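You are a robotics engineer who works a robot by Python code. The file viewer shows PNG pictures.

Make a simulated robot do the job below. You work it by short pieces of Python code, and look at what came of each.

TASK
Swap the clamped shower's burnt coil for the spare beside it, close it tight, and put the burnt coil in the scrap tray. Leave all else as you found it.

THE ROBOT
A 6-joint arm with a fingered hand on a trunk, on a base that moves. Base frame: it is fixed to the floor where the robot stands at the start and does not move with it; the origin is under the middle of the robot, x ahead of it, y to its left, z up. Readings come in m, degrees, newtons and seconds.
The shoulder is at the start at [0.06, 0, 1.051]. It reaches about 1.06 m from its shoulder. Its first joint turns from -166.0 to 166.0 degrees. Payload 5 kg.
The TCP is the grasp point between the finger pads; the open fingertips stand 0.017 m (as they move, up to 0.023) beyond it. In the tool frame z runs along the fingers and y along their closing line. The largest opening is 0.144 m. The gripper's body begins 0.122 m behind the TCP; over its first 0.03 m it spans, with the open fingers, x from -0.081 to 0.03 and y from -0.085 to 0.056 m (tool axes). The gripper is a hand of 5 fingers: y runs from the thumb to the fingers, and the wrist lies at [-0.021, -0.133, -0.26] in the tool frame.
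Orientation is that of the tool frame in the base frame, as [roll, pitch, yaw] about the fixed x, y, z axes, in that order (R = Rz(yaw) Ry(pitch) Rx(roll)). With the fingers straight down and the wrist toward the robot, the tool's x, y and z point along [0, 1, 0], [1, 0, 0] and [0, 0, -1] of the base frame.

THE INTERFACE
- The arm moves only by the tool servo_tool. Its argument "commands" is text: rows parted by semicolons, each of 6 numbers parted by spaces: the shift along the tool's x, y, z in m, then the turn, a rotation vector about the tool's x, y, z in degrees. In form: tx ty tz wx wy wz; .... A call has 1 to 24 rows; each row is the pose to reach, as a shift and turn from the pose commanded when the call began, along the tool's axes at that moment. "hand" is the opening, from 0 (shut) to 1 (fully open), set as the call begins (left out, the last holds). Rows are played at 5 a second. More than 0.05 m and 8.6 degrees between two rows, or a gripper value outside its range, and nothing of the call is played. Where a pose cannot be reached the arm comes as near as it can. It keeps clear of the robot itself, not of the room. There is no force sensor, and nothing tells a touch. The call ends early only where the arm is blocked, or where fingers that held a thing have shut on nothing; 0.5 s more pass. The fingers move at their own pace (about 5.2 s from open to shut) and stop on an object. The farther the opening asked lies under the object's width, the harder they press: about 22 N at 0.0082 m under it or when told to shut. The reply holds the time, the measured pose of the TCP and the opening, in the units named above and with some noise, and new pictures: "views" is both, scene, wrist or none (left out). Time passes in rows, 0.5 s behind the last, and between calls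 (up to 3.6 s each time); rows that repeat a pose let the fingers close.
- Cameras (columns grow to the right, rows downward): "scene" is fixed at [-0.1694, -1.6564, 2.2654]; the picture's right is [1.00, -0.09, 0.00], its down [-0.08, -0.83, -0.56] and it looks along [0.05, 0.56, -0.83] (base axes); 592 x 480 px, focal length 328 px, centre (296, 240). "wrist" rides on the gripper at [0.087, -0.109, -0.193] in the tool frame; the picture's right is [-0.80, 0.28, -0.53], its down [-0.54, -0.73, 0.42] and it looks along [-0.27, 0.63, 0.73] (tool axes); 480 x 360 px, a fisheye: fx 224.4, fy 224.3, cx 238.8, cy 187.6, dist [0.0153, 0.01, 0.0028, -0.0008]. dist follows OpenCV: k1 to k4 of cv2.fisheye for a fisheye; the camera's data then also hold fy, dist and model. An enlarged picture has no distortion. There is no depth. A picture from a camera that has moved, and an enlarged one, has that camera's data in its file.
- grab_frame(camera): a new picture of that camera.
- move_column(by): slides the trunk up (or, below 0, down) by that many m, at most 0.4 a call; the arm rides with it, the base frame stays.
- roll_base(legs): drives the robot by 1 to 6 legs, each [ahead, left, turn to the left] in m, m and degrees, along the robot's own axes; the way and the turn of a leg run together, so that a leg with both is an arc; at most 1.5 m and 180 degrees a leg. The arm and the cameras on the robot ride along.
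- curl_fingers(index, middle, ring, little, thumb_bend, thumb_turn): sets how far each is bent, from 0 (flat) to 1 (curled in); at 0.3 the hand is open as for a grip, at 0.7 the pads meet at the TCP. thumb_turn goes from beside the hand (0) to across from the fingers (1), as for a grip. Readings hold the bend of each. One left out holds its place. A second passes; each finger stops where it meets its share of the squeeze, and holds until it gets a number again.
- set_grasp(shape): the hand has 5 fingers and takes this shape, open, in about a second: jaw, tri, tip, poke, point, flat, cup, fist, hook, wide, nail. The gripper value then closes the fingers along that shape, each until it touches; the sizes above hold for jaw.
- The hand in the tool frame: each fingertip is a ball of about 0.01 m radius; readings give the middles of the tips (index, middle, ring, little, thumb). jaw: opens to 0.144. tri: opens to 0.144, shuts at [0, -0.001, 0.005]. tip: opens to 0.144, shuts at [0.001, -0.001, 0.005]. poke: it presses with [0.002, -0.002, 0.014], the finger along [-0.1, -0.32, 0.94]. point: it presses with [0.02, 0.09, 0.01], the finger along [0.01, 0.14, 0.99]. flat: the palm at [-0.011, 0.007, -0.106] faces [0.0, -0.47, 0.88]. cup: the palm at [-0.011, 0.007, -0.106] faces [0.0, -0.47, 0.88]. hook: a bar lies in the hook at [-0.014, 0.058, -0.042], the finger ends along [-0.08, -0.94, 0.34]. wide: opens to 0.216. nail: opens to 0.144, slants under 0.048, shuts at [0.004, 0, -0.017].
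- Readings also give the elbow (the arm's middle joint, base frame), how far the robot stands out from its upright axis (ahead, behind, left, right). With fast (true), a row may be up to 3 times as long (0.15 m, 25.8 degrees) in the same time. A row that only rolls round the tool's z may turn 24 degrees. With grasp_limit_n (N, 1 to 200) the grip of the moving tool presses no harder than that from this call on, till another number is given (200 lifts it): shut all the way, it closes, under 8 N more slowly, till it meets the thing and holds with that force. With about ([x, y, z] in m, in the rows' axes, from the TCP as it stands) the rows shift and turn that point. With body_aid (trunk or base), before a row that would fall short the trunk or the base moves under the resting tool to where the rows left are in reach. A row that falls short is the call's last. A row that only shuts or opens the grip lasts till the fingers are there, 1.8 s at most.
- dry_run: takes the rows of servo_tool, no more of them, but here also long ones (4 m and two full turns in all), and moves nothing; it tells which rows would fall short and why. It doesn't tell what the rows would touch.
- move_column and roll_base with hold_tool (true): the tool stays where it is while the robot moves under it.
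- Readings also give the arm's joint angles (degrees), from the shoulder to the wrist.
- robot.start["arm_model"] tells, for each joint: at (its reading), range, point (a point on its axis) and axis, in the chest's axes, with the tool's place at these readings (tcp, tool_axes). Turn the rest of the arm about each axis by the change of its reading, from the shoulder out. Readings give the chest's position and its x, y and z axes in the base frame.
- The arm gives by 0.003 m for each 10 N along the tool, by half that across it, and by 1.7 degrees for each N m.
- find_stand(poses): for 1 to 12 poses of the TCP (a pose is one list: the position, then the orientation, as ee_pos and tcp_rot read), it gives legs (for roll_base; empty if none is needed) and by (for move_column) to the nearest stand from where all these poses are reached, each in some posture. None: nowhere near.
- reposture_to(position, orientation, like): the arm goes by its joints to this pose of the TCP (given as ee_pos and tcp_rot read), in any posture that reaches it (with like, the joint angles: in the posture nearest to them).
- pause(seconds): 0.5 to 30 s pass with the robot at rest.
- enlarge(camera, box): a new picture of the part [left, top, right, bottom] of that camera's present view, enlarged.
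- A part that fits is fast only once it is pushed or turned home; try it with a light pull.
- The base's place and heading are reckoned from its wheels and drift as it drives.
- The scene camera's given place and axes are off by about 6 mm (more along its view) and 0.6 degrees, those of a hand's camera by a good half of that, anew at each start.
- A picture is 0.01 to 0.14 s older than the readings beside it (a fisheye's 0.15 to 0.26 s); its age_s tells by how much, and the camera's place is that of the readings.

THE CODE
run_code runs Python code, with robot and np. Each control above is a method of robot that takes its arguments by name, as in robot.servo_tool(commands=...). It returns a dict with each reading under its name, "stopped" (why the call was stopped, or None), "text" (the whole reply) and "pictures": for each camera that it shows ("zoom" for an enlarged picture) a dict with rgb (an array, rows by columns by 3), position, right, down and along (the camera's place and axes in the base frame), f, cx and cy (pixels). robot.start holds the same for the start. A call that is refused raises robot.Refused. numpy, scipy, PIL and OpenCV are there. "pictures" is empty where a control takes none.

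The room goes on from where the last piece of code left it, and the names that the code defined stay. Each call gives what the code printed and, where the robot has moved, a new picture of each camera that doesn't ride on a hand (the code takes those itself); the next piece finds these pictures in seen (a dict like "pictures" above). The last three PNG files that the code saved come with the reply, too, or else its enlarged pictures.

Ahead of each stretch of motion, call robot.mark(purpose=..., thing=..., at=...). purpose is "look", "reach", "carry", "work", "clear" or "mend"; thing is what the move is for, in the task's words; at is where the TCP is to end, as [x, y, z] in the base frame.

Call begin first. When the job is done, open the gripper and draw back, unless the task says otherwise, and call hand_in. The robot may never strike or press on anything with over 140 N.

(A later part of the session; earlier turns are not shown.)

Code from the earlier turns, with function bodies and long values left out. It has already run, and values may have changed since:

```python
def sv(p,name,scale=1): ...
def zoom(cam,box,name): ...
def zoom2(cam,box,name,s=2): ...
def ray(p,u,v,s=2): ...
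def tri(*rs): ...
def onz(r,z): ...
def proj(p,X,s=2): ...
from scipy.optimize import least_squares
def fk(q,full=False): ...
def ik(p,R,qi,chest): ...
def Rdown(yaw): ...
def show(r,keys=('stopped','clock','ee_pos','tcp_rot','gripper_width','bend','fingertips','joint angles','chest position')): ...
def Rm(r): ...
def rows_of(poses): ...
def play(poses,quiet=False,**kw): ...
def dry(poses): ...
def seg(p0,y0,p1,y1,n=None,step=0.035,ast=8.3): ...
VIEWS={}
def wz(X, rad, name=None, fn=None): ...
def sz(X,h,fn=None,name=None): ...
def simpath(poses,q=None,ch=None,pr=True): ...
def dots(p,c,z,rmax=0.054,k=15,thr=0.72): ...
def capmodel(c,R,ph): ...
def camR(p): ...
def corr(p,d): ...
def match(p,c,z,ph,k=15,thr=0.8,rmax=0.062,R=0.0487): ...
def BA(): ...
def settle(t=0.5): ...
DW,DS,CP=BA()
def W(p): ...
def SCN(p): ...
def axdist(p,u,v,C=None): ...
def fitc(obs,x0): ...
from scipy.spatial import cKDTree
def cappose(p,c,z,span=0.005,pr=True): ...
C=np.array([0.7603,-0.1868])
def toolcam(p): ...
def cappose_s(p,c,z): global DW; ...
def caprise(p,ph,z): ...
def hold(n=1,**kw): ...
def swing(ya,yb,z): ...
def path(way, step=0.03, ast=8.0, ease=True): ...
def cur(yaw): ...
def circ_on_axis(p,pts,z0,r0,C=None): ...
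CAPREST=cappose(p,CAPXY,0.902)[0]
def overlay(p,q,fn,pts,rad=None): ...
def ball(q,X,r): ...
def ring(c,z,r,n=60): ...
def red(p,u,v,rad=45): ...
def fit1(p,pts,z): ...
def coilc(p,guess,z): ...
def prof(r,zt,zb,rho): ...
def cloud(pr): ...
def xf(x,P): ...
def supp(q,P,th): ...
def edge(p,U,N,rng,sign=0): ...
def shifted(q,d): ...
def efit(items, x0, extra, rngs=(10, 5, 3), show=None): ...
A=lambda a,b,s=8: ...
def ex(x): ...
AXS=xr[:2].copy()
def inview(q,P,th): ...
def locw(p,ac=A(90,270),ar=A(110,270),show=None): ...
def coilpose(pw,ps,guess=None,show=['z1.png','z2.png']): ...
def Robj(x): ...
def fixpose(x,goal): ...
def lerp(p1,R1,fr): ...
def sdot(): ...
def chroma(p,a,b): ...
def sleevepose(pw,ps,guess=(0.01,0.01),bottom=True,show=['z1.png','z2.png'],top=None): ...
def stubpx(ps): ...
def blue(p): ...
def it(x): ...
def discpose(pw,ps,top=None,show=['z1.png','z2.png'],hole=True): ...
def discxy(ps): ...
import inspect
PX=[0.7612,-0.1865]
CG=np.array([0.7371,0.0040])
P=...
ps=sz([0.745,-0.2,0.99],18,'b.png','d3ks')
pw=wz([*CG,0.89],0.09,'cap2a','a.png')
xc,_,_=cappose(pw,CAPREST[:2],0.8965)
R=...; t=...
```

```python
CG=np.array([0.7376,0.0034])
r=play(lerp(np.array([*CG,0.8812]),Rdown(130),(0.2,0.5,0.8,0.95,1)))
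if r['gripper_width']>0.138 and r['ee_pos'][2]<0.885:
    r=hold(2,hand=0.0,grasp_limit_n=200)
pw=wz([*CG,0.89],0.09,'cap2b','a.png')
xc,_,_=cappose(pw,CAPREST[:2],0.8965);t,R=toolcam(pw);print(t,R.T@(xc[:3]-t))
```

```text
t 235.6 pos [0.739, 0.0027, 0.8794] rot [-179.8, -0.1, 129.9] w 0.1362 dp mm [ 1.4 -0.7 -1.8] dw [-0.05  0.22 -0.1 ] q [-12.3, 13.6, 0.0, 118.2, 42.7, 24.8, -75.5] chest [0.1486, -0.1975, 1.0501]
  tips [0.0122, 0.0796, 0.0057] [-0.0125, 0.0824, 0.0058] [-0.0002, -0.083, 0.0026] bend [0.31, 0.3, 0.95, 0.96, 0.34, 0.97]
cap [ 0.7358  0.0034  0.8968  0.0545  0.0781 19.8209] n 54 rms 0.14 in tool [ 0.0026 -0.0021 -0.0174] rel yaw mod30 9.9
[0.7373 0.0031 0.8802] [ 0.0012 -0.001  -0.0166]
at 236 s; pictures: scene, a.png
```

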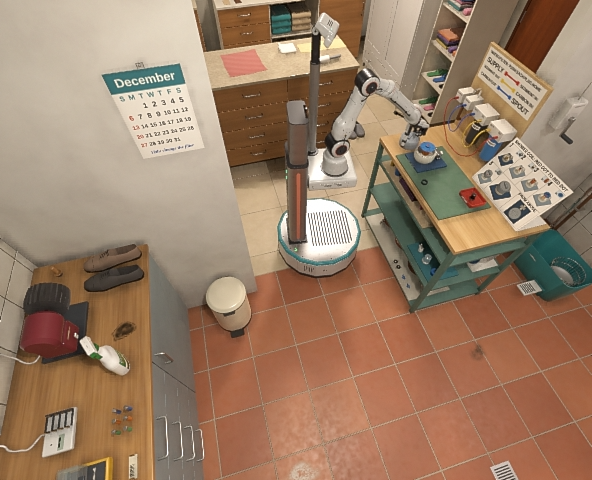

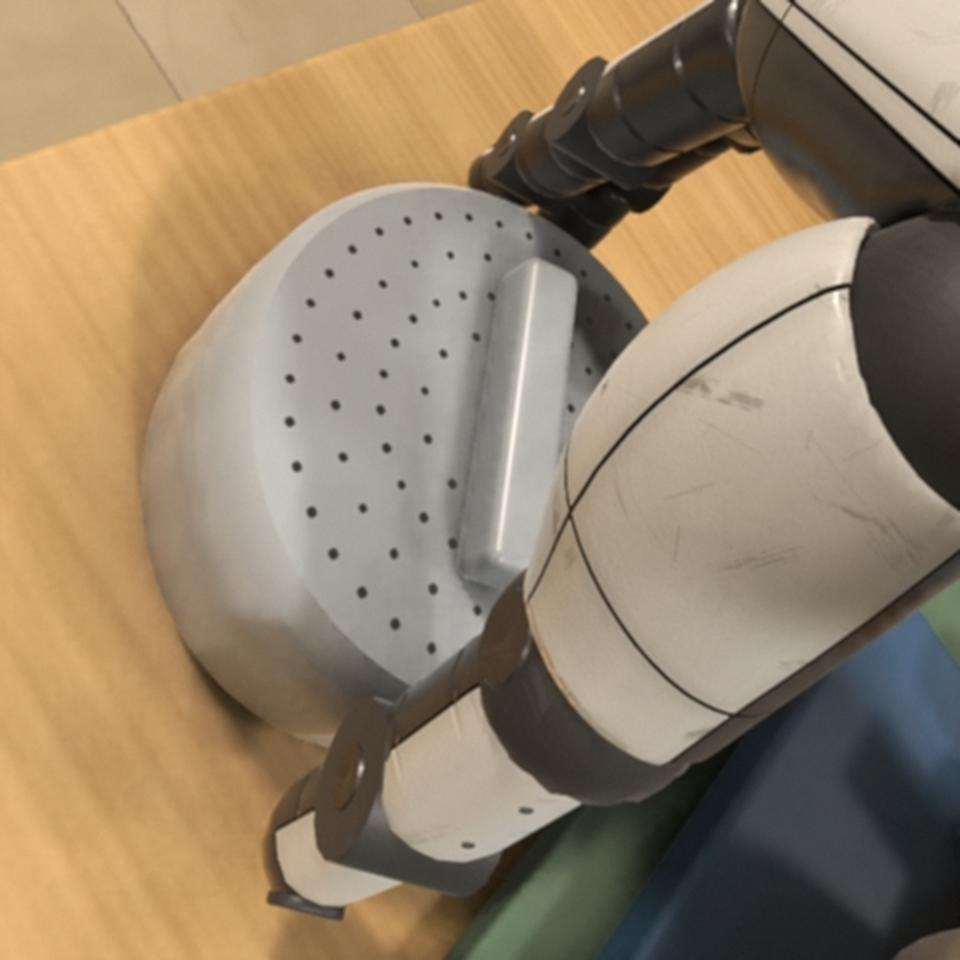

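```python
CG=np.array([0.7368,0.0036])
r=play([([*CG,0.8825],Rdown(130))]*2,hand=0.0,grasp_limit_n=200)
pw=wz([*CG,0.89],0.09,'cap2c','a.png')
xc,_,_=cappose(pw,CAPREST[:2],0.8965);t,R=toolcam(pw);print(t,R.T@(xc[:3]-t))
Pc=path([cur(130),[*CG,0.93,130],[0.739,-0.012,1.03,143],[0.748,-0.09,1.078,168],[0.7585,-0.172,1.075,191],[*C,1.055,195],[*C,1.04,195]],step=0.025,ast=7)
print(len(Pc));print(np.array([p for p,_ in Pc]));print(dry(Pc))
```

```text
t 238.8 pos [0.7381, 0.0032, 0.8814] rot [-179.9, -0.1, 129.9] w 0.1171 dp mm [ 1.3 -0.4 -1.1] dw [ 0.01  0.14 -0.1 ] q [-12.3, 13.3, 0.0, 118.3, 42.4, 25.0, -75.3] chest [0.1486, -0.1975, 1.0501]
  tips [0.0118, 0.0725, 0.006] [-0.012, 0.0716, 0.0058] [0.0001, -0.0684, 0.004] bend [0.36, 0.35, 0.95, 0.96, 0.39, 0.98]
cap [ 0.7374  0.0052  0.8981  0.0026  0.0372 20.0675] n 53 rms 0.14 in tool [ 0.002   0.0007 -0.0167] rel yaw mod30 10.2
[0.7369 0.0035 0.8833] [ 0.001   0.0014 -0.0148]
17
[[ 0.7368  0.0036  0.8946]
 [ 0.7368  0.0036  0.9187]
 [ 0.7368  0.0033  0.9428]
 [ 0.7371  0.0014  0.9668]
 [ 0.7376 -0.002   0.9907]
 [ 0.7383 -0.007   1.0142]
 [ 0.7394 -0.0155  1.0366]
 [ 0.7414 -0.0322  1.0538]
 [ 0.7436 -0.0523  1.0669]
 [ 0.7462 -0.0745  1.0758]
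 [ 0.7489 -0.0974  1.078 ]
 [ 0.7519 -0.121   1.0777]
 [ 0.755  -0.1449  1.0769]
 [ 0.7581 -0.1687  1.0754]
 [ 0.7602 -0.1857  1.0603]
 [ 0.7603 -0.1868  1.046 ]
 [ 0.7603 -0.1868  1.04  ]]
every row is in reach
fingertips at the last pose, as now bent (base frame): [[0.73, -0.121, 1.034], [0.753, -0.115, 1.034], [0.797, -0.188, 1.119], [0.814, -0.186, 1.128], [0.778, -0.253, 1.036]]
None
at 239 s; pictures: scene, a.png
```

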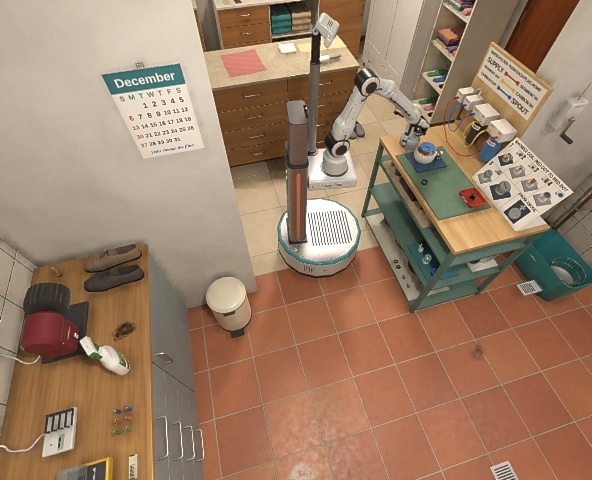

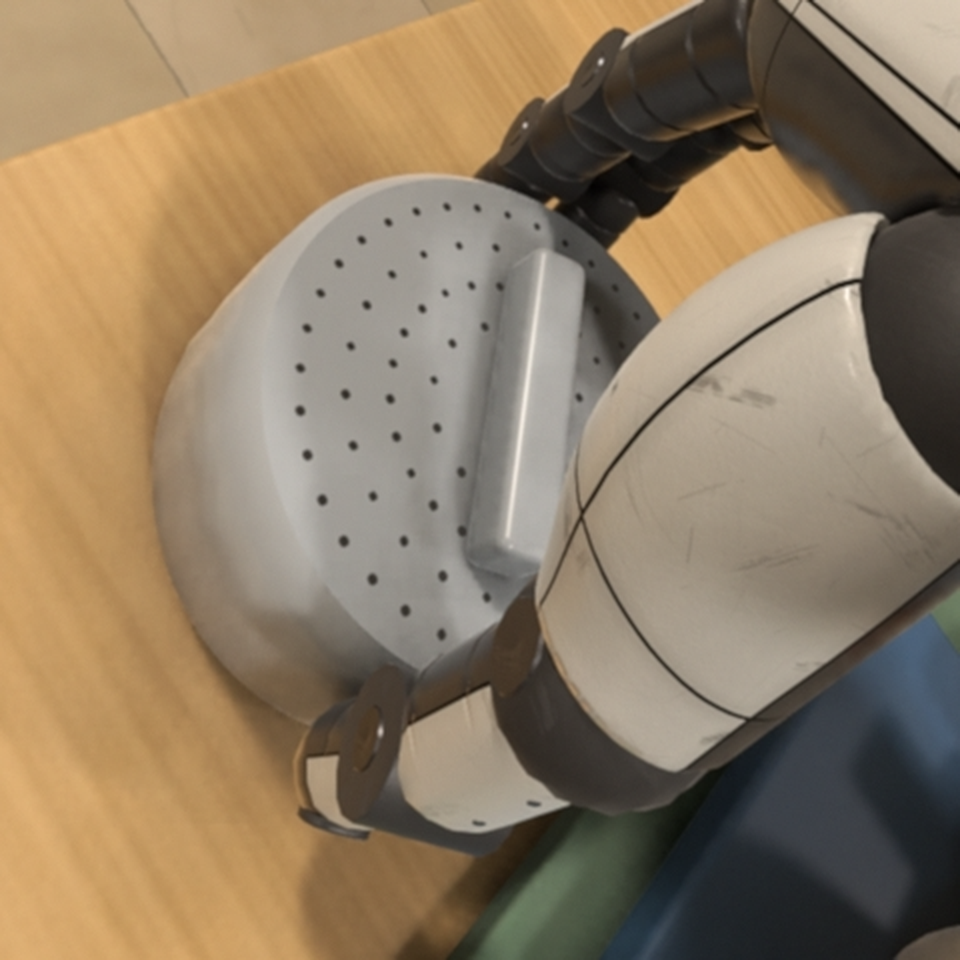

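```python
robot.mark(purpose='carry',thing='cap of the shower',at=[*C,0.983])
Pc=path([cur(130),[*CG,0.925,130],[0.739,-0.014,1.02,143],[0.748,-0.09,1.062,168],[0.7585,-0.172,1.06,191],[*C,1.042,195],[*C,1.028,195]],step=0.023,ast=7)
r=play(Pc);settle()
pw=wz([*C,1.035],0.09,'cap2d','a.png');ps=sz([0.745,-0.2,0.98],22,'b.png','cap2ds')
xc,_,_=cappose(pw,C,1.043);t,R=toolcam(pw);print(t,R.T@(xc[:3]-t));print(CP)
```

```text
t 242.6 pos [0.7627, -0.1893, 1.0289] rot [-179.8, -0.2, -165.0] w 0.1139 dp mm [ 2.4 -2.5  0.9] dw [-0.24  0.14  0.  ] q [10.8, 29.7, 0.0, 72.6, -6.1, 116.4, -156.6] chest [0.1488, -0.199, 1.0503]
  tips [0.013, 0.071, 0.0063] [-0.0123, 0.0712, 0.0057] [-0.0002, -0.0651, 0.0043] bend [0.36, 0.36, 1.0, 1.0, 0.41, 0.99]
settled [0.7627, -0.1892, 1.0291] [-179.8, -0.2, -165.0] w 0.1139 dp [ 2.4 -2.4  1.1] dw [-0.24  0.14  0.  ]
cap [ 0.7585 -0.1861  1.0433  0.0142 -0.1755 25.3278] n 55 rms 0.15 in tool [ 0.0033  0.004  -0.0142] rel yaw mod30 10.3
[ 0.7605 -0.1895  1.0286] [ 0.001   0.0037 -0.0147]
[ 0.7592 -0.1875  0.9919  0.0494 10.1003]
at 243 s; pictures: scene, a.png, b.png
```

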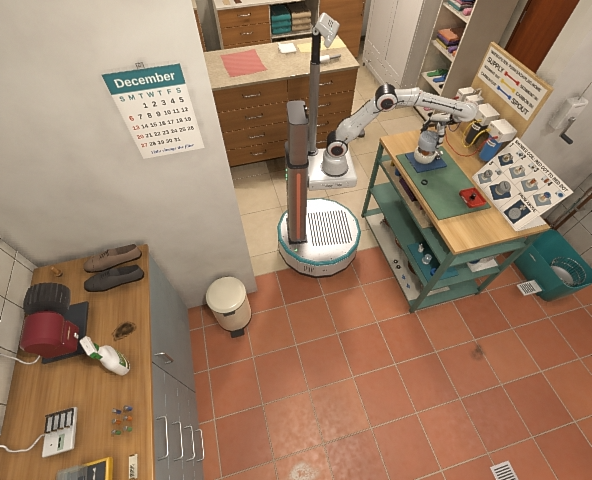

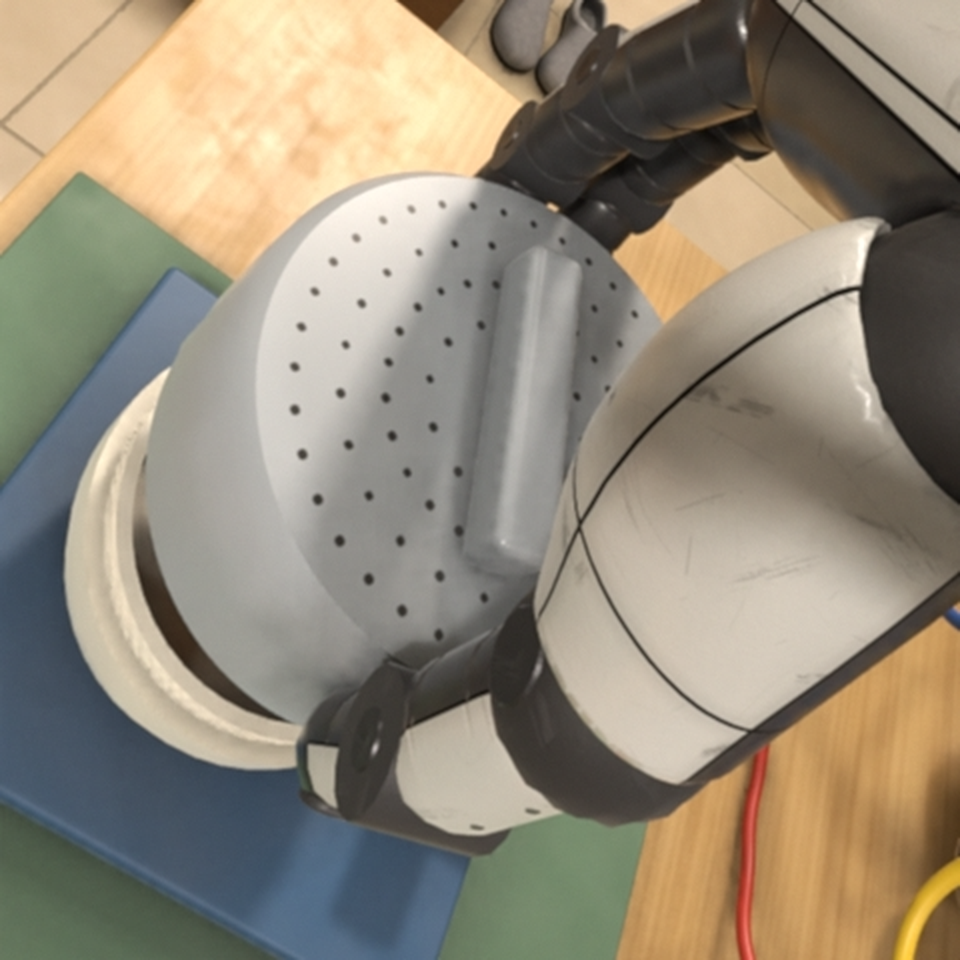

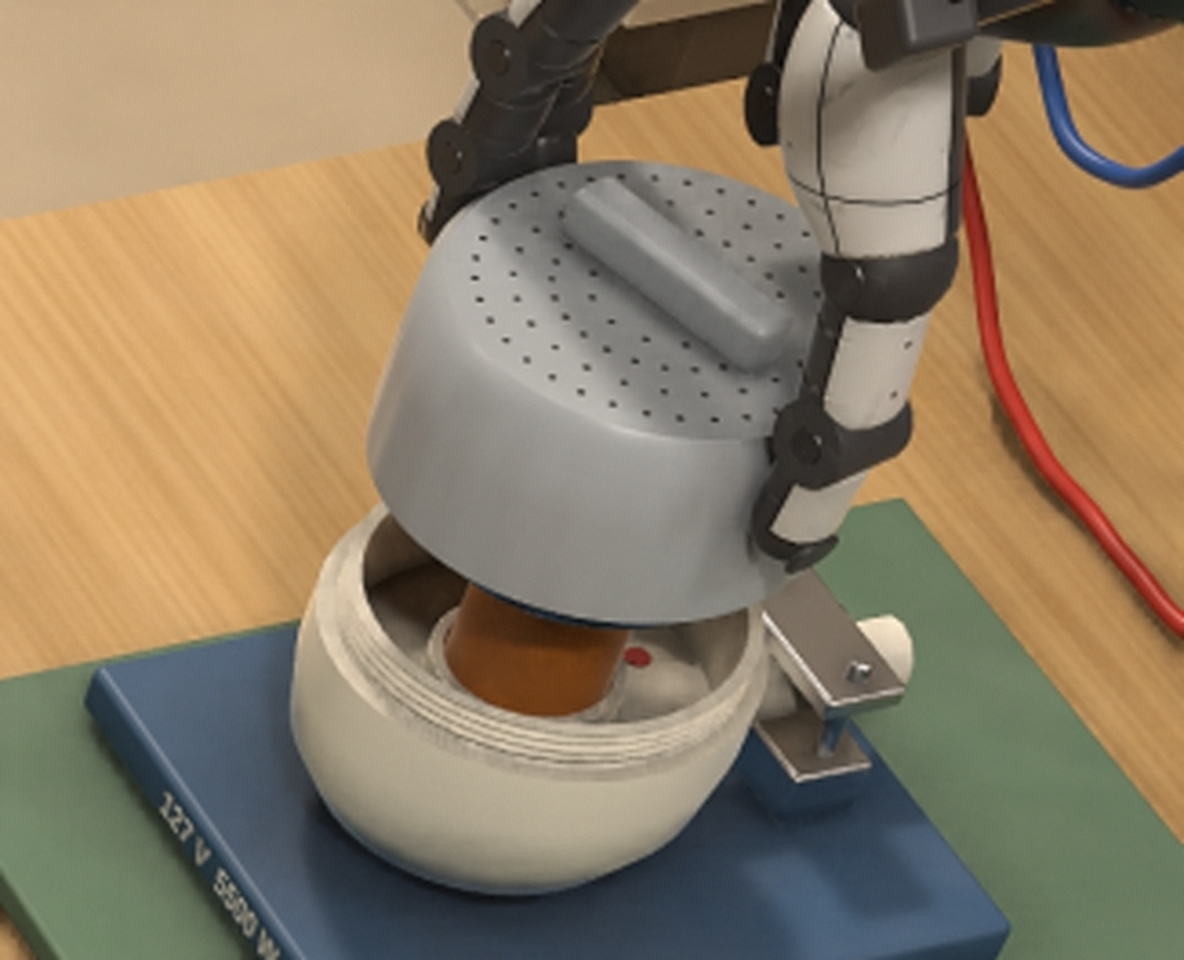

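```python
def capxy(p,ph,z,c0=None):
    q=SCN(p);c0=np.array(AXS if c0 is None else c0);D=dots(q,c0,z,rmax=0.056,k=11,thr=0.8);x=np.r_[c0,ph]
    for tol in (5,3,2):
        d,i=cKDTree(proj(q,capmodel([x[0],x[1],z],CP[3],x[2]),1)).query(D[:,:2]);m=d<tol
        s=least_squares(lambda x:(proj(q,capmodel([x[0],x[1],z],CP[3],x[2])[i[m]],1)-D[m,:2]).ravel(),x,x_scale='jac');x=s.x
    print('scene cap off',((x[:2]-CP[:2])*1e3).round(2),'phase',x[2].round(1),m.sum(),np.sqrt((s.fun**2).mean()).round(2));return x
capxy(ps,25.3,1.0433,xc[:2]);capxy(ps,25.3,1.0423,xc[:2])
# commanded vs camera-derived tool place in earlier cap views
for k in ('g1','g2','g3','g4','g5','g6','g7','g8','cap2d'):
    p=VIEWS[k];t,R=toolcam(p)
    print(k,p['rd']['tcp_rot'][2],t,p.get('cmd',[None])[0])
```

```text
scene cap off [-0.97  3.48] phase 25.2 65 0.16
scene cap off [-0.22  4.69] phase 25.2 65 0.17
g1 -50.2 [ 0.7632 -0.1887  0.9778] [ 0.7593 -0.1875  0.976 ]
g2 30.1 [ 0.7615 -0.1847  0.9775] [ 0.7593 -0.1875  0.977 ]
g3 109.9 [ 0.7596 -0.1869  0.9797] [ 0.7603 -0.1868  0.9795]
g4 -165.1 [ 0.7584 -0.1894  0.9804] [ 0.7603 -0.1868  0.9825]
g5 -49.8 [ 0.7608 -0.1864  0.9793] [ 0.7603 -0.1868  0.978 ]
g6 29.9 [ 0.7595 -0.1863  0.9798] [ 0.7603 -0.1868  0.983 ]
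g7 -165.0 [ 0.7598 -0.1872  0.9886] [ 0.7603 -0.1868  0.987 ]
g8 -165.0 [ 0.7591 -0.1881  1.0721] [ 0.7603 -0.1868  1.07  ]
cap2d -165.0 [ 0.7605 -0.1895  1.0286] [ 0.7603 -0.1868  1.028 ]
at 243 s; pictures: none, as the robot has not moved
```

```python
OFF=np.array([0.0008,0.003,0])
def cp(y,z,off=None): return (np.array([*C,z])-Rdown(y)@(OFF if off is None else off),Rdown(y))
r=play([cp(195,z) for z in (1.021,1.010,0.999,0.992,0.9888)])
ps=sz([0.745,-0.2,0.96],20,'b.png','cap2es');capxy(ps,25.3,1.0048)
pw=wz([*C,0.98],0.09,'cap2e','a.png')
xc,_,_=cappose(pw,C,1.005);t,R=toolcam(pw);print(t,R.T@(xc[:3]-t))
```

```text
t 244.5 pos [0.7627, -0.1911, 0.9883] rot [-179.8, -0.2, -165.0] w 0.1139 dp mm [ 0.9 -1.6 -0.5] dw [-0.24  0.14  0.  ] q [11.0, 31.0, 0.0, 76.1, -3.2, 110.6, -156.3] chest [0.1488, -0.199, 1.0503]
  tips [0.013, 0.071, 0.0063] [-0.0123, 0.0712, 0.0057] [-0.0002, -0.0651, 0.0043] bend [0.36, 0.36, 1.0, 1.0, 0.41, 0.99]
scene cap off [-0.76 -0.25] phase 25.2 66 0.18
cap [ 0.7591 -0.1883  1.0053 -0.0629 -0.1071 25.3126] n 54 rms 0.15 in tool [ 0.0028  0.0036 -0.017 ] rel yaw mod30 10.3
[ 0.7611 -0.1917  0.9907] [ 0.001   0.0037 -0.0147]
at 245 s; pictures: scene, b.png, a.png
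```

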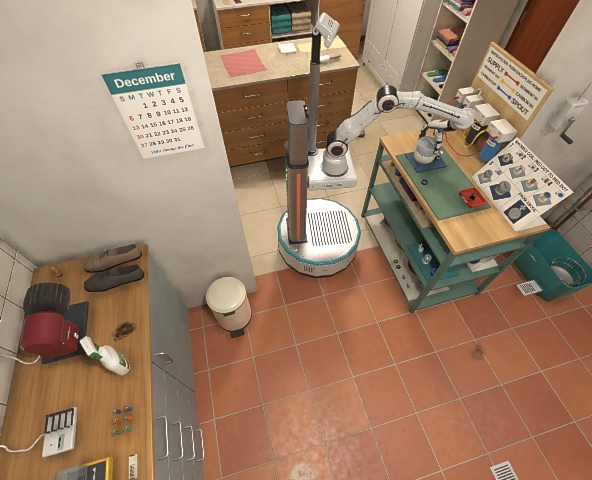

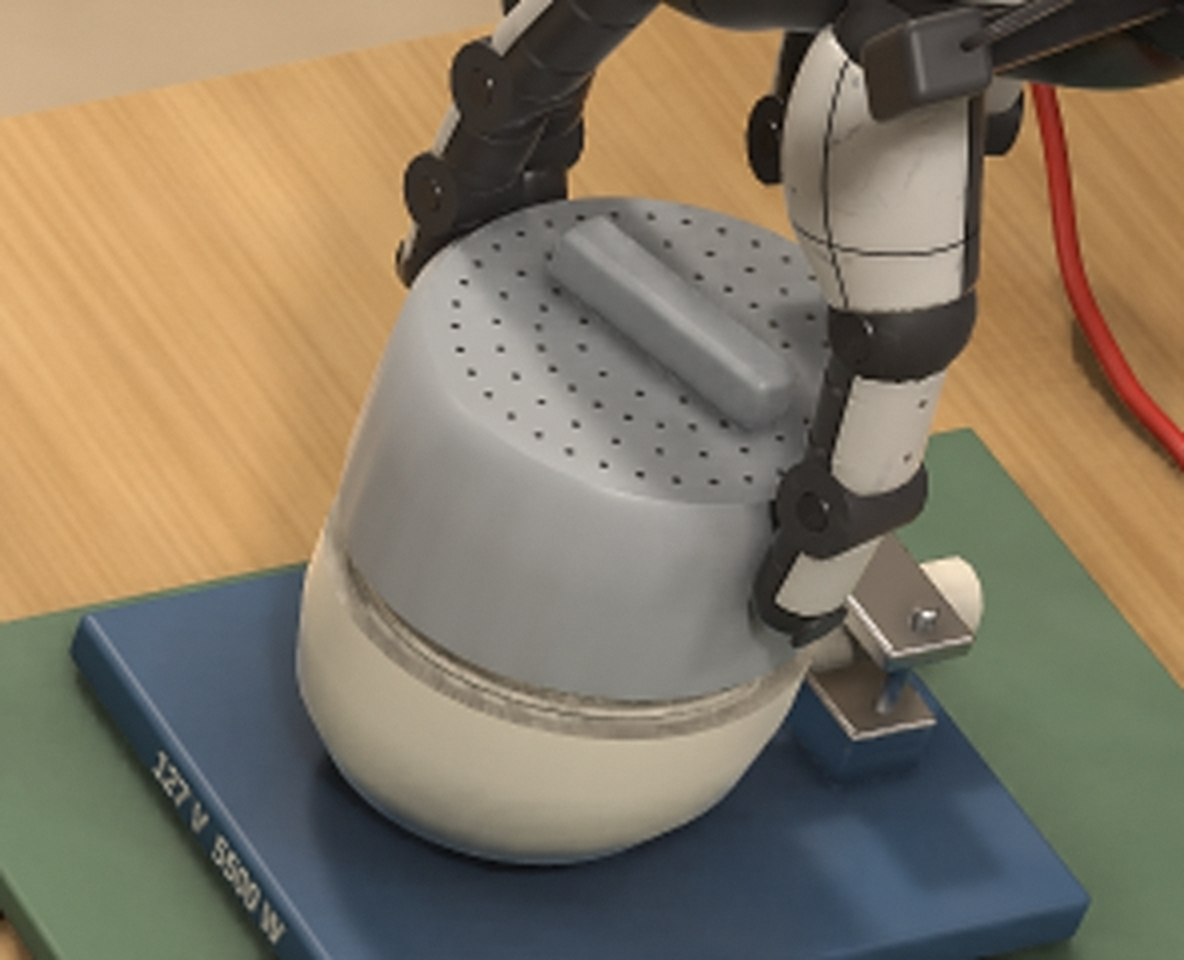

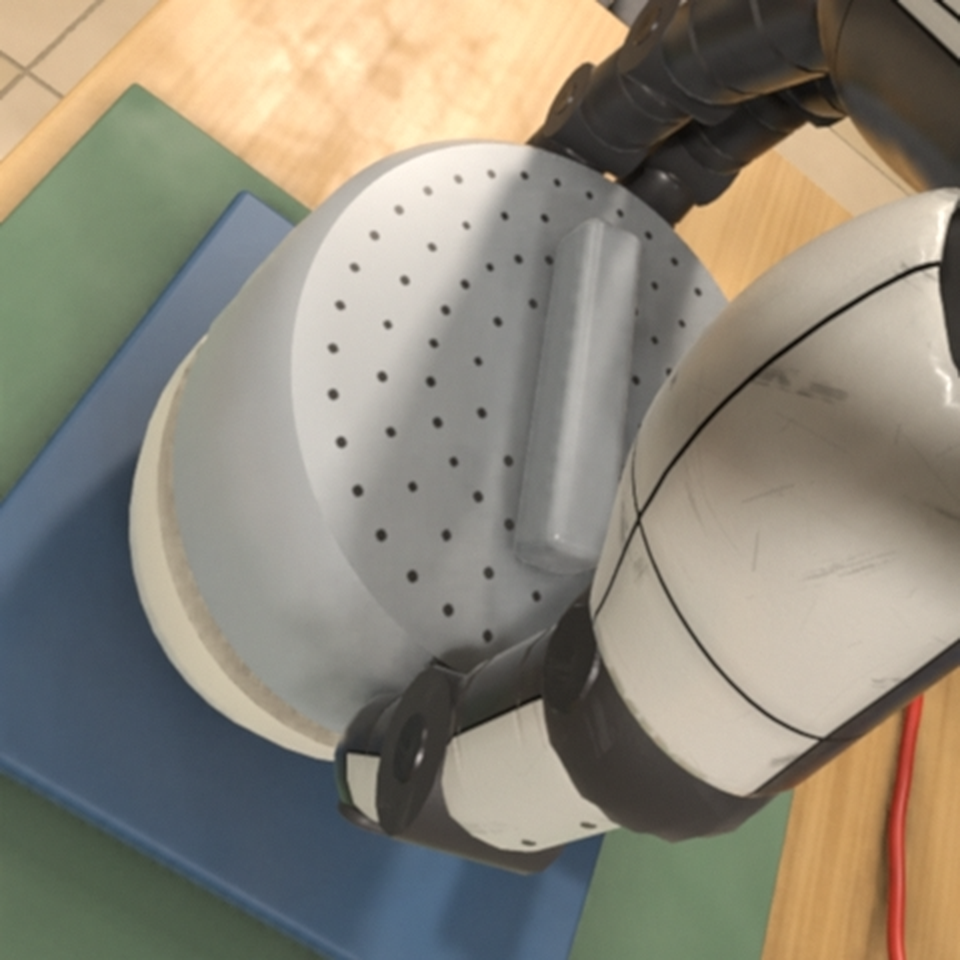

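```python
OFF=np.array([0.0011,0.003,0])
r=play([cp(195,z) for z in (0.9865,0.984,0.982,0.9808)])
ps=sz([0.745,-0.2,0.96],20,'b.png','cap2fs');xr=caprise(ps,25.3,0.998);capxy(ps,25.3,xr[0])
pw=wz([*C,0.98],0.09,'cap2f')
xc,_,_=cappose(pw,C,0.998);t,R=toolcam(pw);print(t,R.T@(xc[:3]-t))
```

```text
t 245.4 pos [0.7627, -0.1903, 0.982] rot [-179.8, -0.2, -165.0] w 0.114 dp mm [ 0.6 -0.9  1.2] dw [-0.24  0.14  0.  ] q [11.0, 31.3, 0.0, 76.6, -2.7, 109.6, -156.3] chest [0.1488, -0.1989, 1.0503]
  tips [0.0127, 0.0715, 0.0049] [-0.0123, 0.0712, 0.0057] [-0.0002, -0.0651, 0.0043] bend [0.36, 0.36, 1.0, 1.0, 0.41, 0.99]
scene cap z,phase [ 0.9978 25.131 ] 67 0.22283413760395476
scene cap off [-0.06  0.06] phase 25.1 67 0.18
cap [ 0.7607 -0.1876  0.9973  0.0269 -0.2284 25.2495] n 55 rms 0.15 in tool [ 0.0013  0.003  -0.0153] rel yaw mod30 10.2
[ 0.7626 -0.191   0.9826] [ 0.001   0.0037 -0.0147]
at 245 s; pictures: scene, b.png
```

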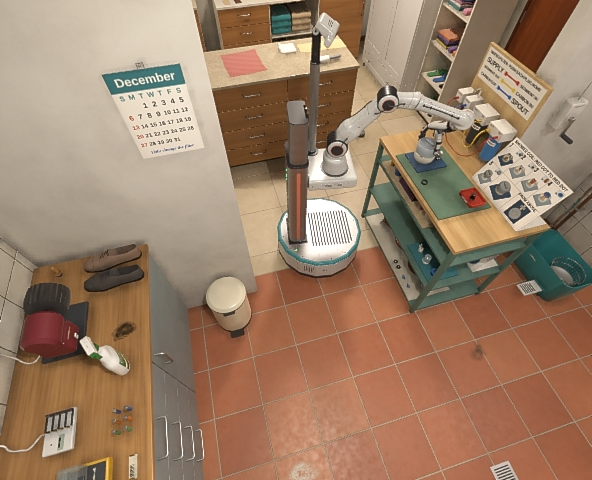

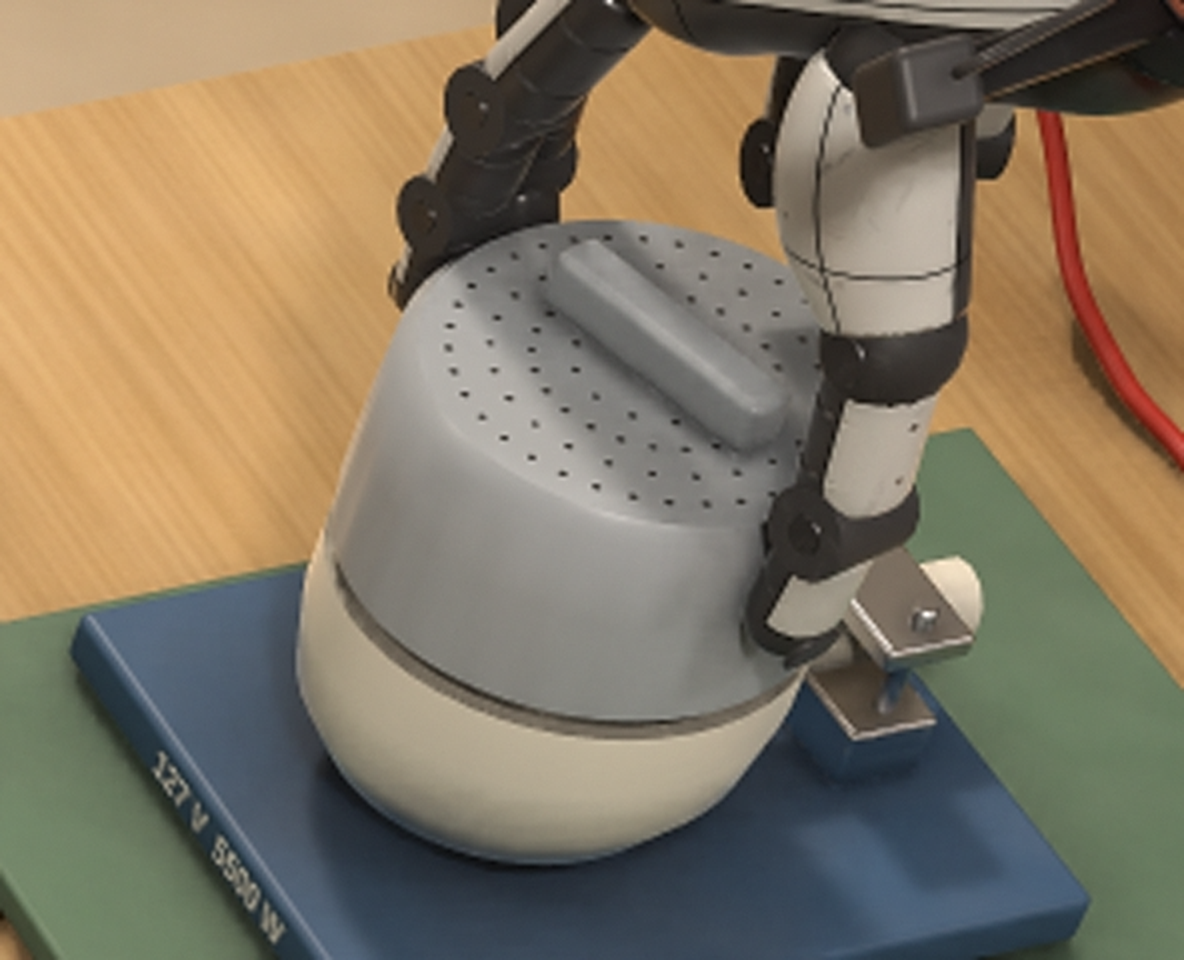

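```python
robot.mark(purpose='work',thing='cap of the shower',at=[*C,0.978])
zf=lambda y:0.9798-(195-y)/360*0.003
ys=np.r_[192,186,np.linspace(178,95,11)]
r=play([cp(y,zf(y)) for y in ys])
ps=sz([0.745,-0.2,0.96],20,'b.png','cap2gs');xr=caprise(ps,25.2-100,0.997);capxy(ps,xr[1],xr[0])
pw=wz([*C,0.98],0.09,'cap2g')
xc,_,_=cappose(pw,C,0.997);t,R=toolcam(pw);print(t,R.T@(xc[:3]-t))
```

```text
t 248.5 pos [0.7579, -0.1895, 0.9805] rot [179.9, -0.2, 95.1] w 0.1118 dp mm [ 0.5 -1.3  1.5] dw [ 0.21 -0.08  0.1 ] q [3.7, 0.3, 0.0, 118.5, 5.1, 28.9, -25.5] chest [0.1485, -0.1987, 1.0508]
  tips [0.0121, 0.0705, 0.0051] [-0.0114, 0.0702, 0.0054] [-0.0002, -0.0651, 0.0043] bend [0.36, 0.36, 1.0, 1.0, 0.42, 0.98]
scene cap z,phase [  0.997  -75.0352] 63 0.33655398308751355
scene cap off [-0.04  0.05] phase -75.0 64 0.37
cap [ 0.7598 -0.1872  0.9969 -0.104  -0.3809 15.383 ] n 54 rms 0.19 in tool [ 0.0022  0.0021 -0.0164] rel yaw mod30 10.3
[ 0.7564 -0.1885  0.982 ] [ 0.0011  0.0036 -0.0149]
at 248 s; pictures: scene, b.png
```

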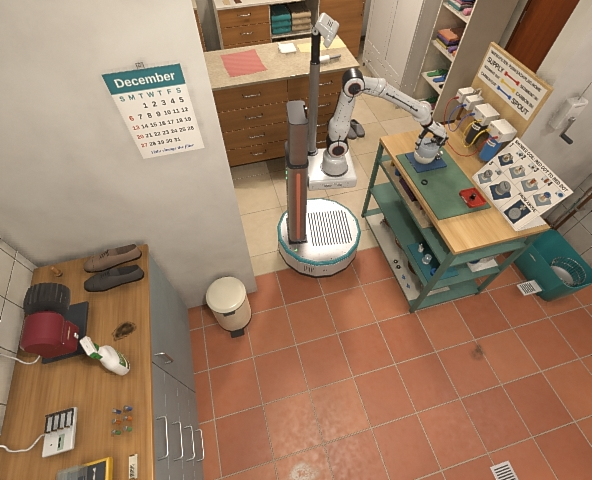

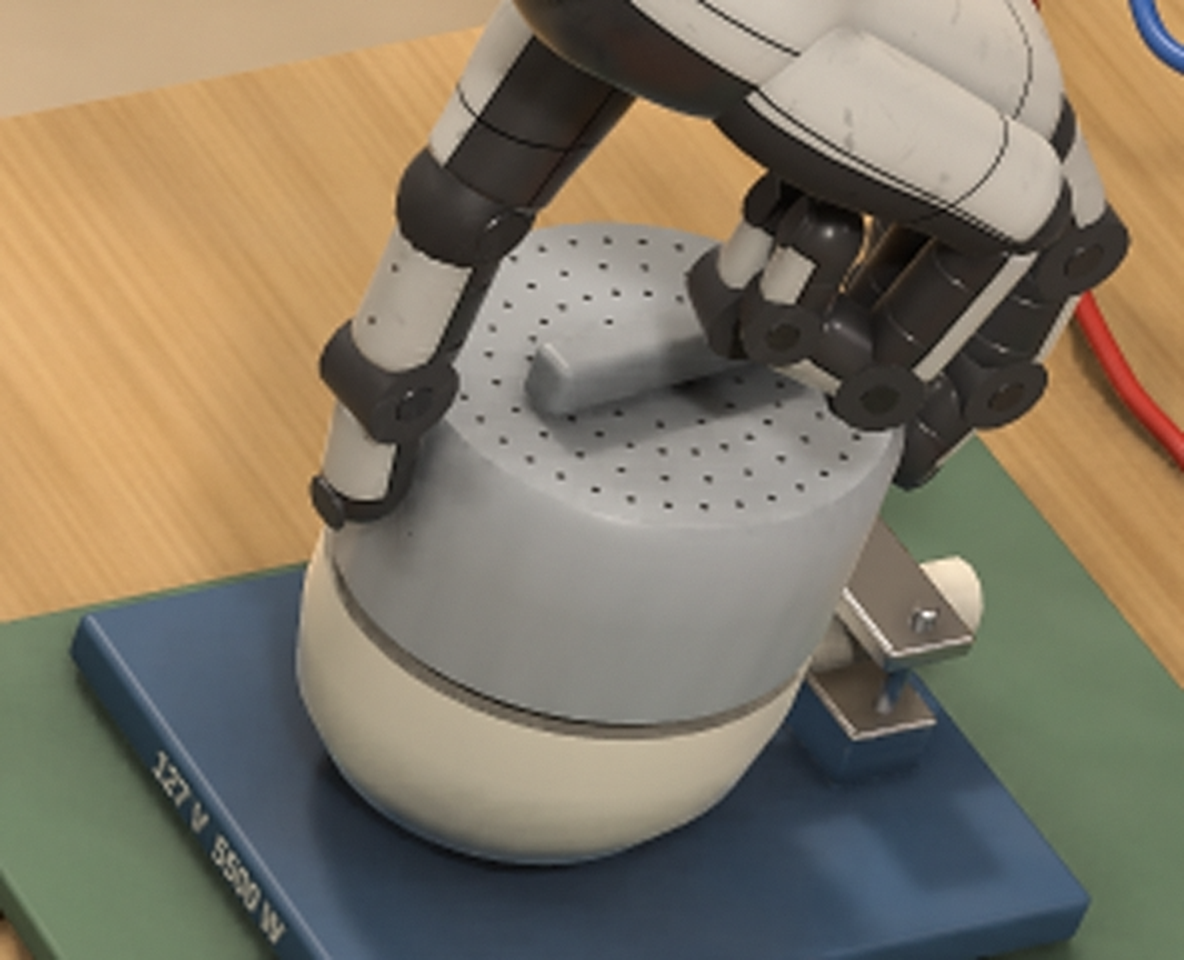

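```python
zf=lambda y:0.9802-(195-y)/360*0.003
ys=np.r_[np.linspace(90,-48,18),-53,-55]
P=[cp(y,zf(y)) for y in ys]
d=robot.dry_run(commands=rows_of(P));print(d['text'][:200])
if 'every row' in d['text']:
    r=play(P)
    ps=sz([0.745,-0.2,0.96],20,'b.png','cap2hs')
    pw=wz([*C,0.98],0.09,'cap2h','a.png')
    xc,_,_=cappose(pw,C,0.996);t,R=toolcam(pw);print(t,R.T@(xc[:3]-t))
    xr=caprise(ps,25.2-250,0.9957)
```

```text
every row is in reach
fingertips at the last pose, as now bent (base frame): [[0.711, -0.236, 0.973], [0.698, -0.215, 0.972], [0.747, -0.153, 1.071], [0.738, -0.137, 1.078], [0.815, -0.148, 0.974]]
t 252.7 pos [0.7622, -0.1866, 0.9784] rot [179.9, -0.4, -55.0] w 0.1127 dp mm [ 0.1 -2.4  0.3] dw [-0.39 -0.15 -0.  ] q [-9.2, 38.7, 0.0, 65.4, -70.8, 140.6, 99.5] chest [0.1484, -0.1991, 1.0499]
  tips [0.0117, 0.0709, 0.0065] [-0.0129, 0.0712, 0.0058] [-0.0002, -0.0651, 0.0043] bend [0.36, 0.36, 1.0, 1.0, 0.42, 0.99]
cap [ 0.7603 -0.1886  0.9955 -0.2607 -0.1293 15.4343] n 54 rms 0.17 in tool [ 0.0007  0.0028 -0.0171] rel yaw mod30 10.4
[ 0.7628 -0.1858  0.9805] [ 0.001   0.0037 -0.015 ]
scene cap z,phase [   0.9957 -224.4805] 50 0.28501266258264674
at 253 s; pictures: scene, b.png, a.png
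```

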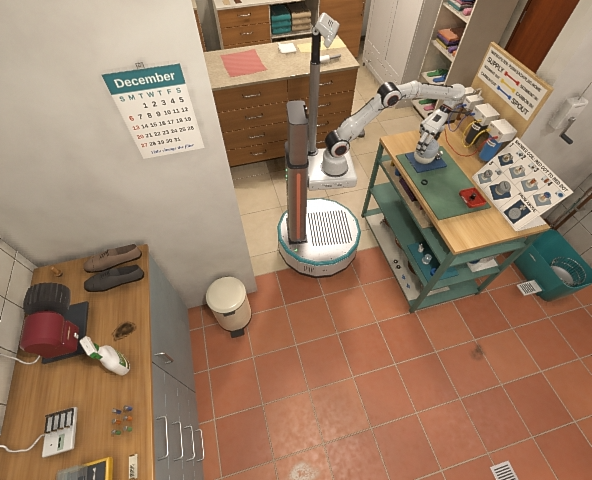

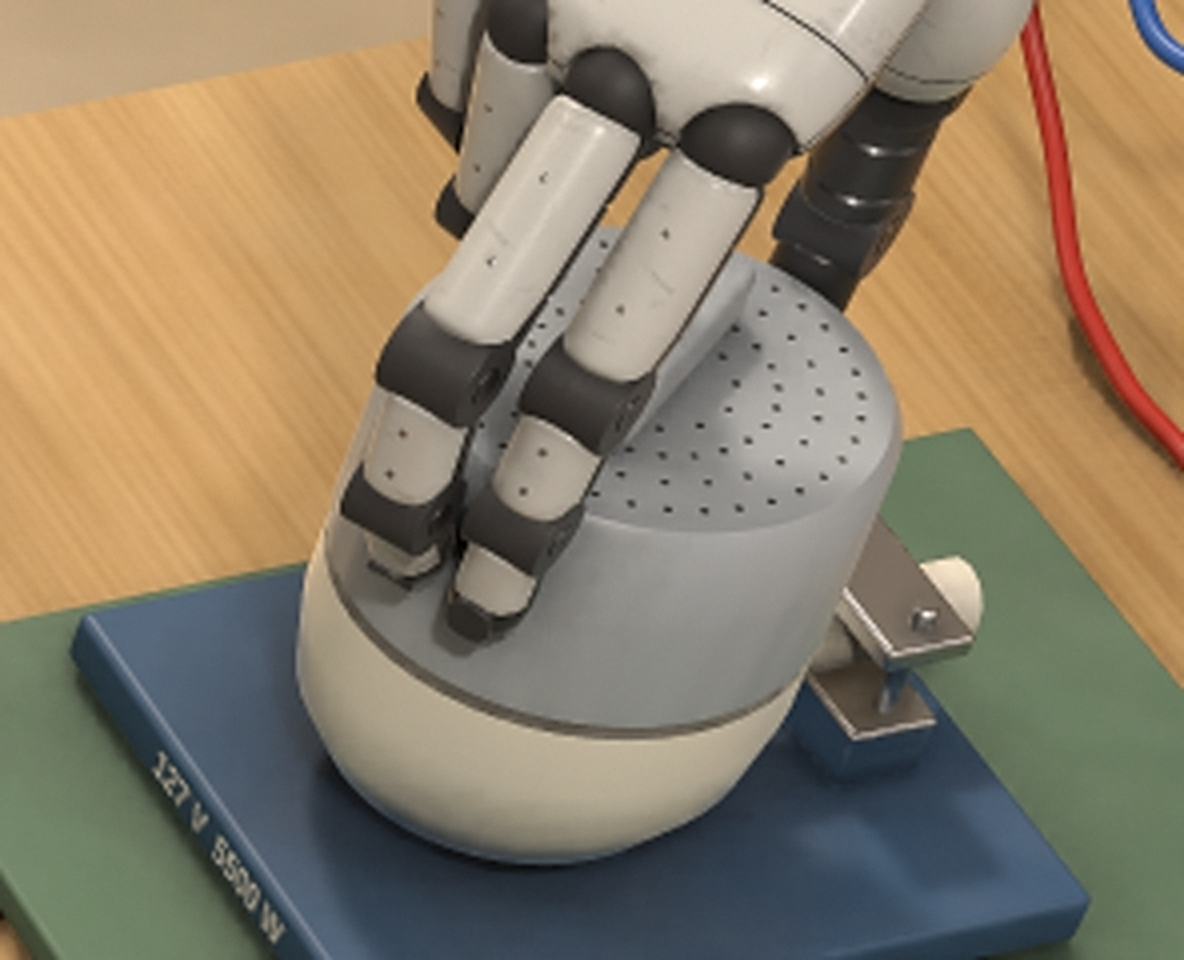

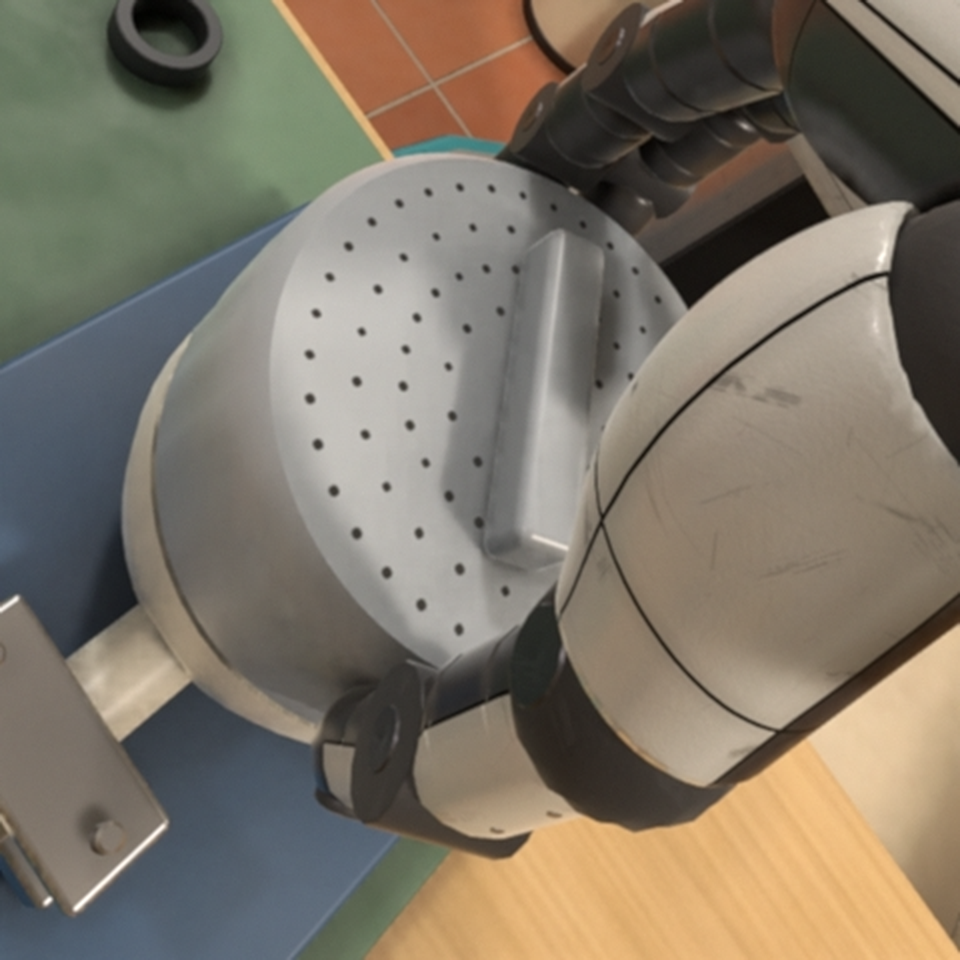

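```python
robot.mark(purpose='reach',thing='cap of the shower',at=[*C,0.9795])
r=hold(1,hand=1.0)
if r['gripper_width']<0.134: r=hold(1)
if r['gripper_width']>=0.134:
    P=swing(-55,198,0.9795)
    d=robot.dry_run(commands=rows_of(P),fast=True) if 'fast' in str(inspect.signature(robot.dry_run)) else robot.dry_run(commands=rows_of(P));print(d['text'][:120])
    r=play(P)
    if r['stopped'] is None:
        r=hold(2,hand=0.0)
        ps=sz([0.745,-0.2,0.96],20,'b.png','cap2is');xr=caprise(ps,25.2-250,0.9957)
        pw=wz([*C,0.98],0.09,'cap2i')
        xc,_,_=cappose(pw,C,0.996);t,R=toolcam(pw);print(t,R.T@(xc[:3]-t))
```

```text
t 254.9 pos [0.7638, -0.1839, 0.9765] rot [179.7, 0.2, -54.9] w 0.1365 dp mm [ 1.7  0.3 -1.6] dw [-0.01  0.36  0.1 ] q [-9.0, 39.1, 0.0, 65.1, -70.8, 141.2, 98.7] chest [0.1486, -0.1988, 1.0499]
  tips [0.0119, 0.0821, 0.0046] [-0.0131, 0.0828, 0.0063] [0.0005, -0.0835, 0.0028] bend [0.31, 0.3, 0.95, 0.96, 0.33, 0.97]
every row is in reach
fingertips at the last pose, as now bent (base frame): [[0.724, -0.113, 0.975], [0.747, -0.106, 0.
t 259.6 pos [0.7605, -0.1886, 0.979] rot [179.9, 0.2, -161.8] w 0.1365 dp mm [ 0.2 -1.8 -0.5] dw [ 0.16 -0.16  0.2 ] q [10.6, 31.9, 0.0, 76.2, -4.1, 111.4, -159.5] chest [0.1486, -0.1993, 1.0499]
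  tips [0.0119, 0.0821, 0.0046] [-0.0131, 0.0828, 0.0063] [0.0005, -0.0835, 0.0028] bend [0.31, 0.3, 0.95, 0.96, 0.33, 0.97]
t 261.8 pos [0.7603, -0.1886, 0.9787] rot [179.9, -0.2, -162.2] w 0.1174 dp mm [ 0.  -1.8 -0.8] dw [ 0.03  0.22 -0.2 ] q [10.6, 32.1, 0.0, 76.0, -4.3, 111.5, -159.2] chest [0.1486, -0.1993, 1.0499]
  tips [0.0116, 0.0675, 0.0057] [-0.0129, 0.0688, 0.005] [-0.0004, -0.0691, 0.0048] bend [0.38, 0.38, 1.0, 1.0, 0.37, 0.98]
scene cap z,phase [   0.9957 -224.9357] 71 0.21206726891061928
cap [ 0.7596 -0.1883  0.9962  0.0147  0.0479 15.2464] n 57 rms 0.14 in tool [ 0.0007  0.0006 -0.0175] rel yaw mod30 27.4
[ 0.7588 -0.1901  0.9808] [-0.0012  0.0015 -0.0154]
at 262 s; pictures: scene, b.png
```

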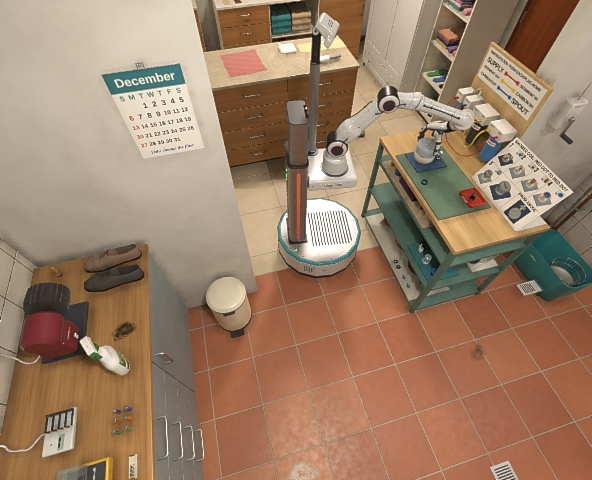

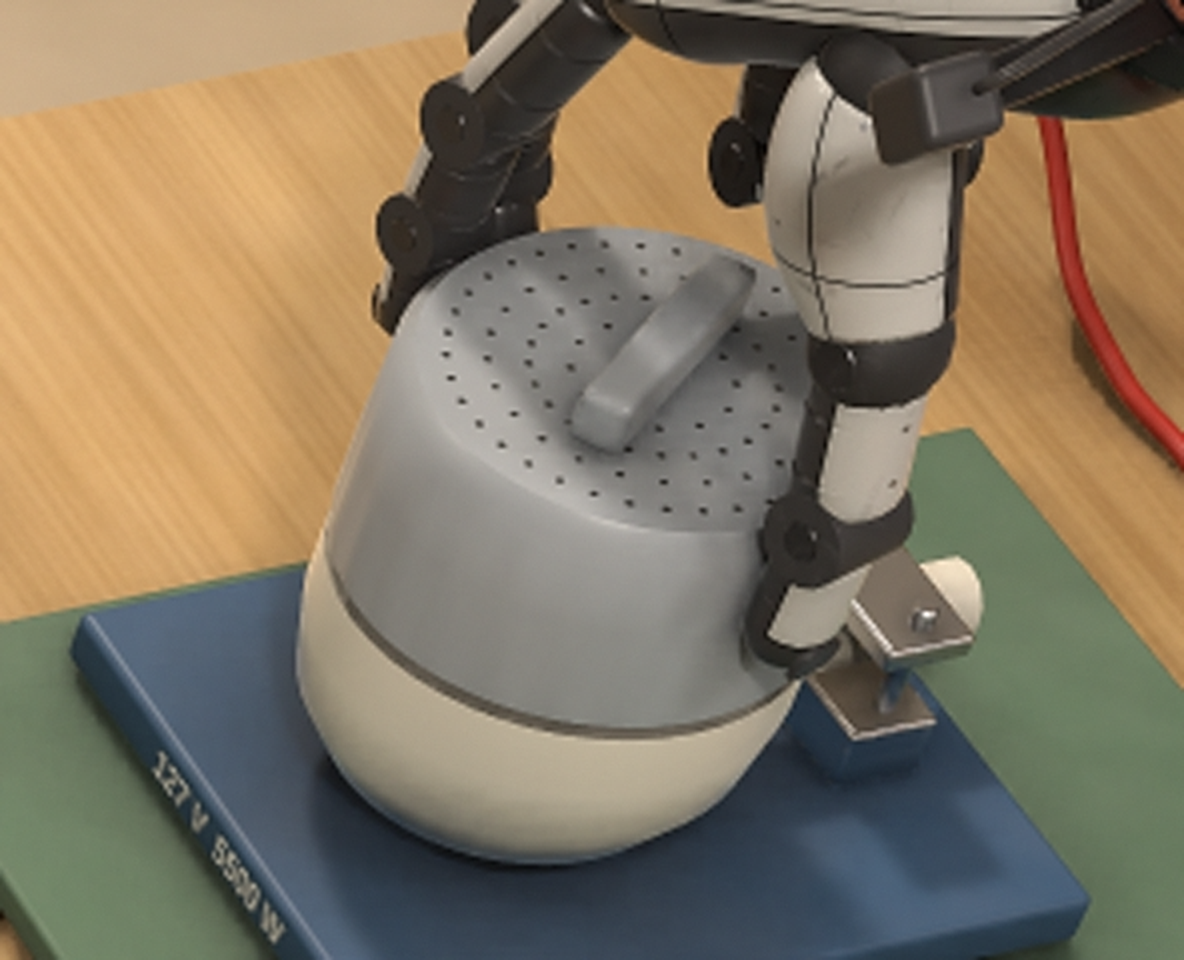

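```python
robot.mark(purpose='work',thing='cap of the shower',at=[*C,0.977])
OFF=np.array([-0.0007,0.0007,0])
zf=lambda y:0.9791-(198-y)/360*0.003
ys=np.r_[194,np.linspace(186,-45,21),-52,-55]
r=play([cp(y,zf(y)) for y in ys],fast=True)
ps=sz([0.745,-0.2,0.96],20,'b.png','cap2js')
pw=wz([*C,0.98],0.09,'cap2j')
xc,_,_=cappose(pw,C,0.994);t,R=toolcam(pw);print(t,R.T@(xc[:3]-t))
xr=caprise(ps,25.2-503,0.9936)
```

```text
t 267.3 pos [0.7628, -0.188, 0.9773] rot [179.5, 0.0, -55.1] w 0.1163 dp mm [ 1.5 -1.   0.3] dw [-0.29  0.41 -0.1 ] q [-8.8, 38.8, 0.0, 65.7, -70.8, 140.7, 99.2] chest [0.1489, -0.1989, 1.0499]
  tips [0.0124, 0.0666, 0.0064] [-0.0124, 0.0669, 0.0053] [-0.0005, -0.0682, 0.004] bend [0.38, 0.38, 1.0, 1.0, 0.38, 0.98]
cap [ 0.7599 -0.1881  0.9943  0.0006  0.111   2.8442] n 59 rms 0.11 in tool [-0.0016  0.0025 -0.0169] rel yaw mod30 27.9
[ 0.7615 -0.1885  0.9788] [-0.0013  0.0011 -0.0154]
scene cap z,phase [   0.9937 -477.3611] 41 0.22729896876313116
at 267 s; pictures: scene, b.png
```

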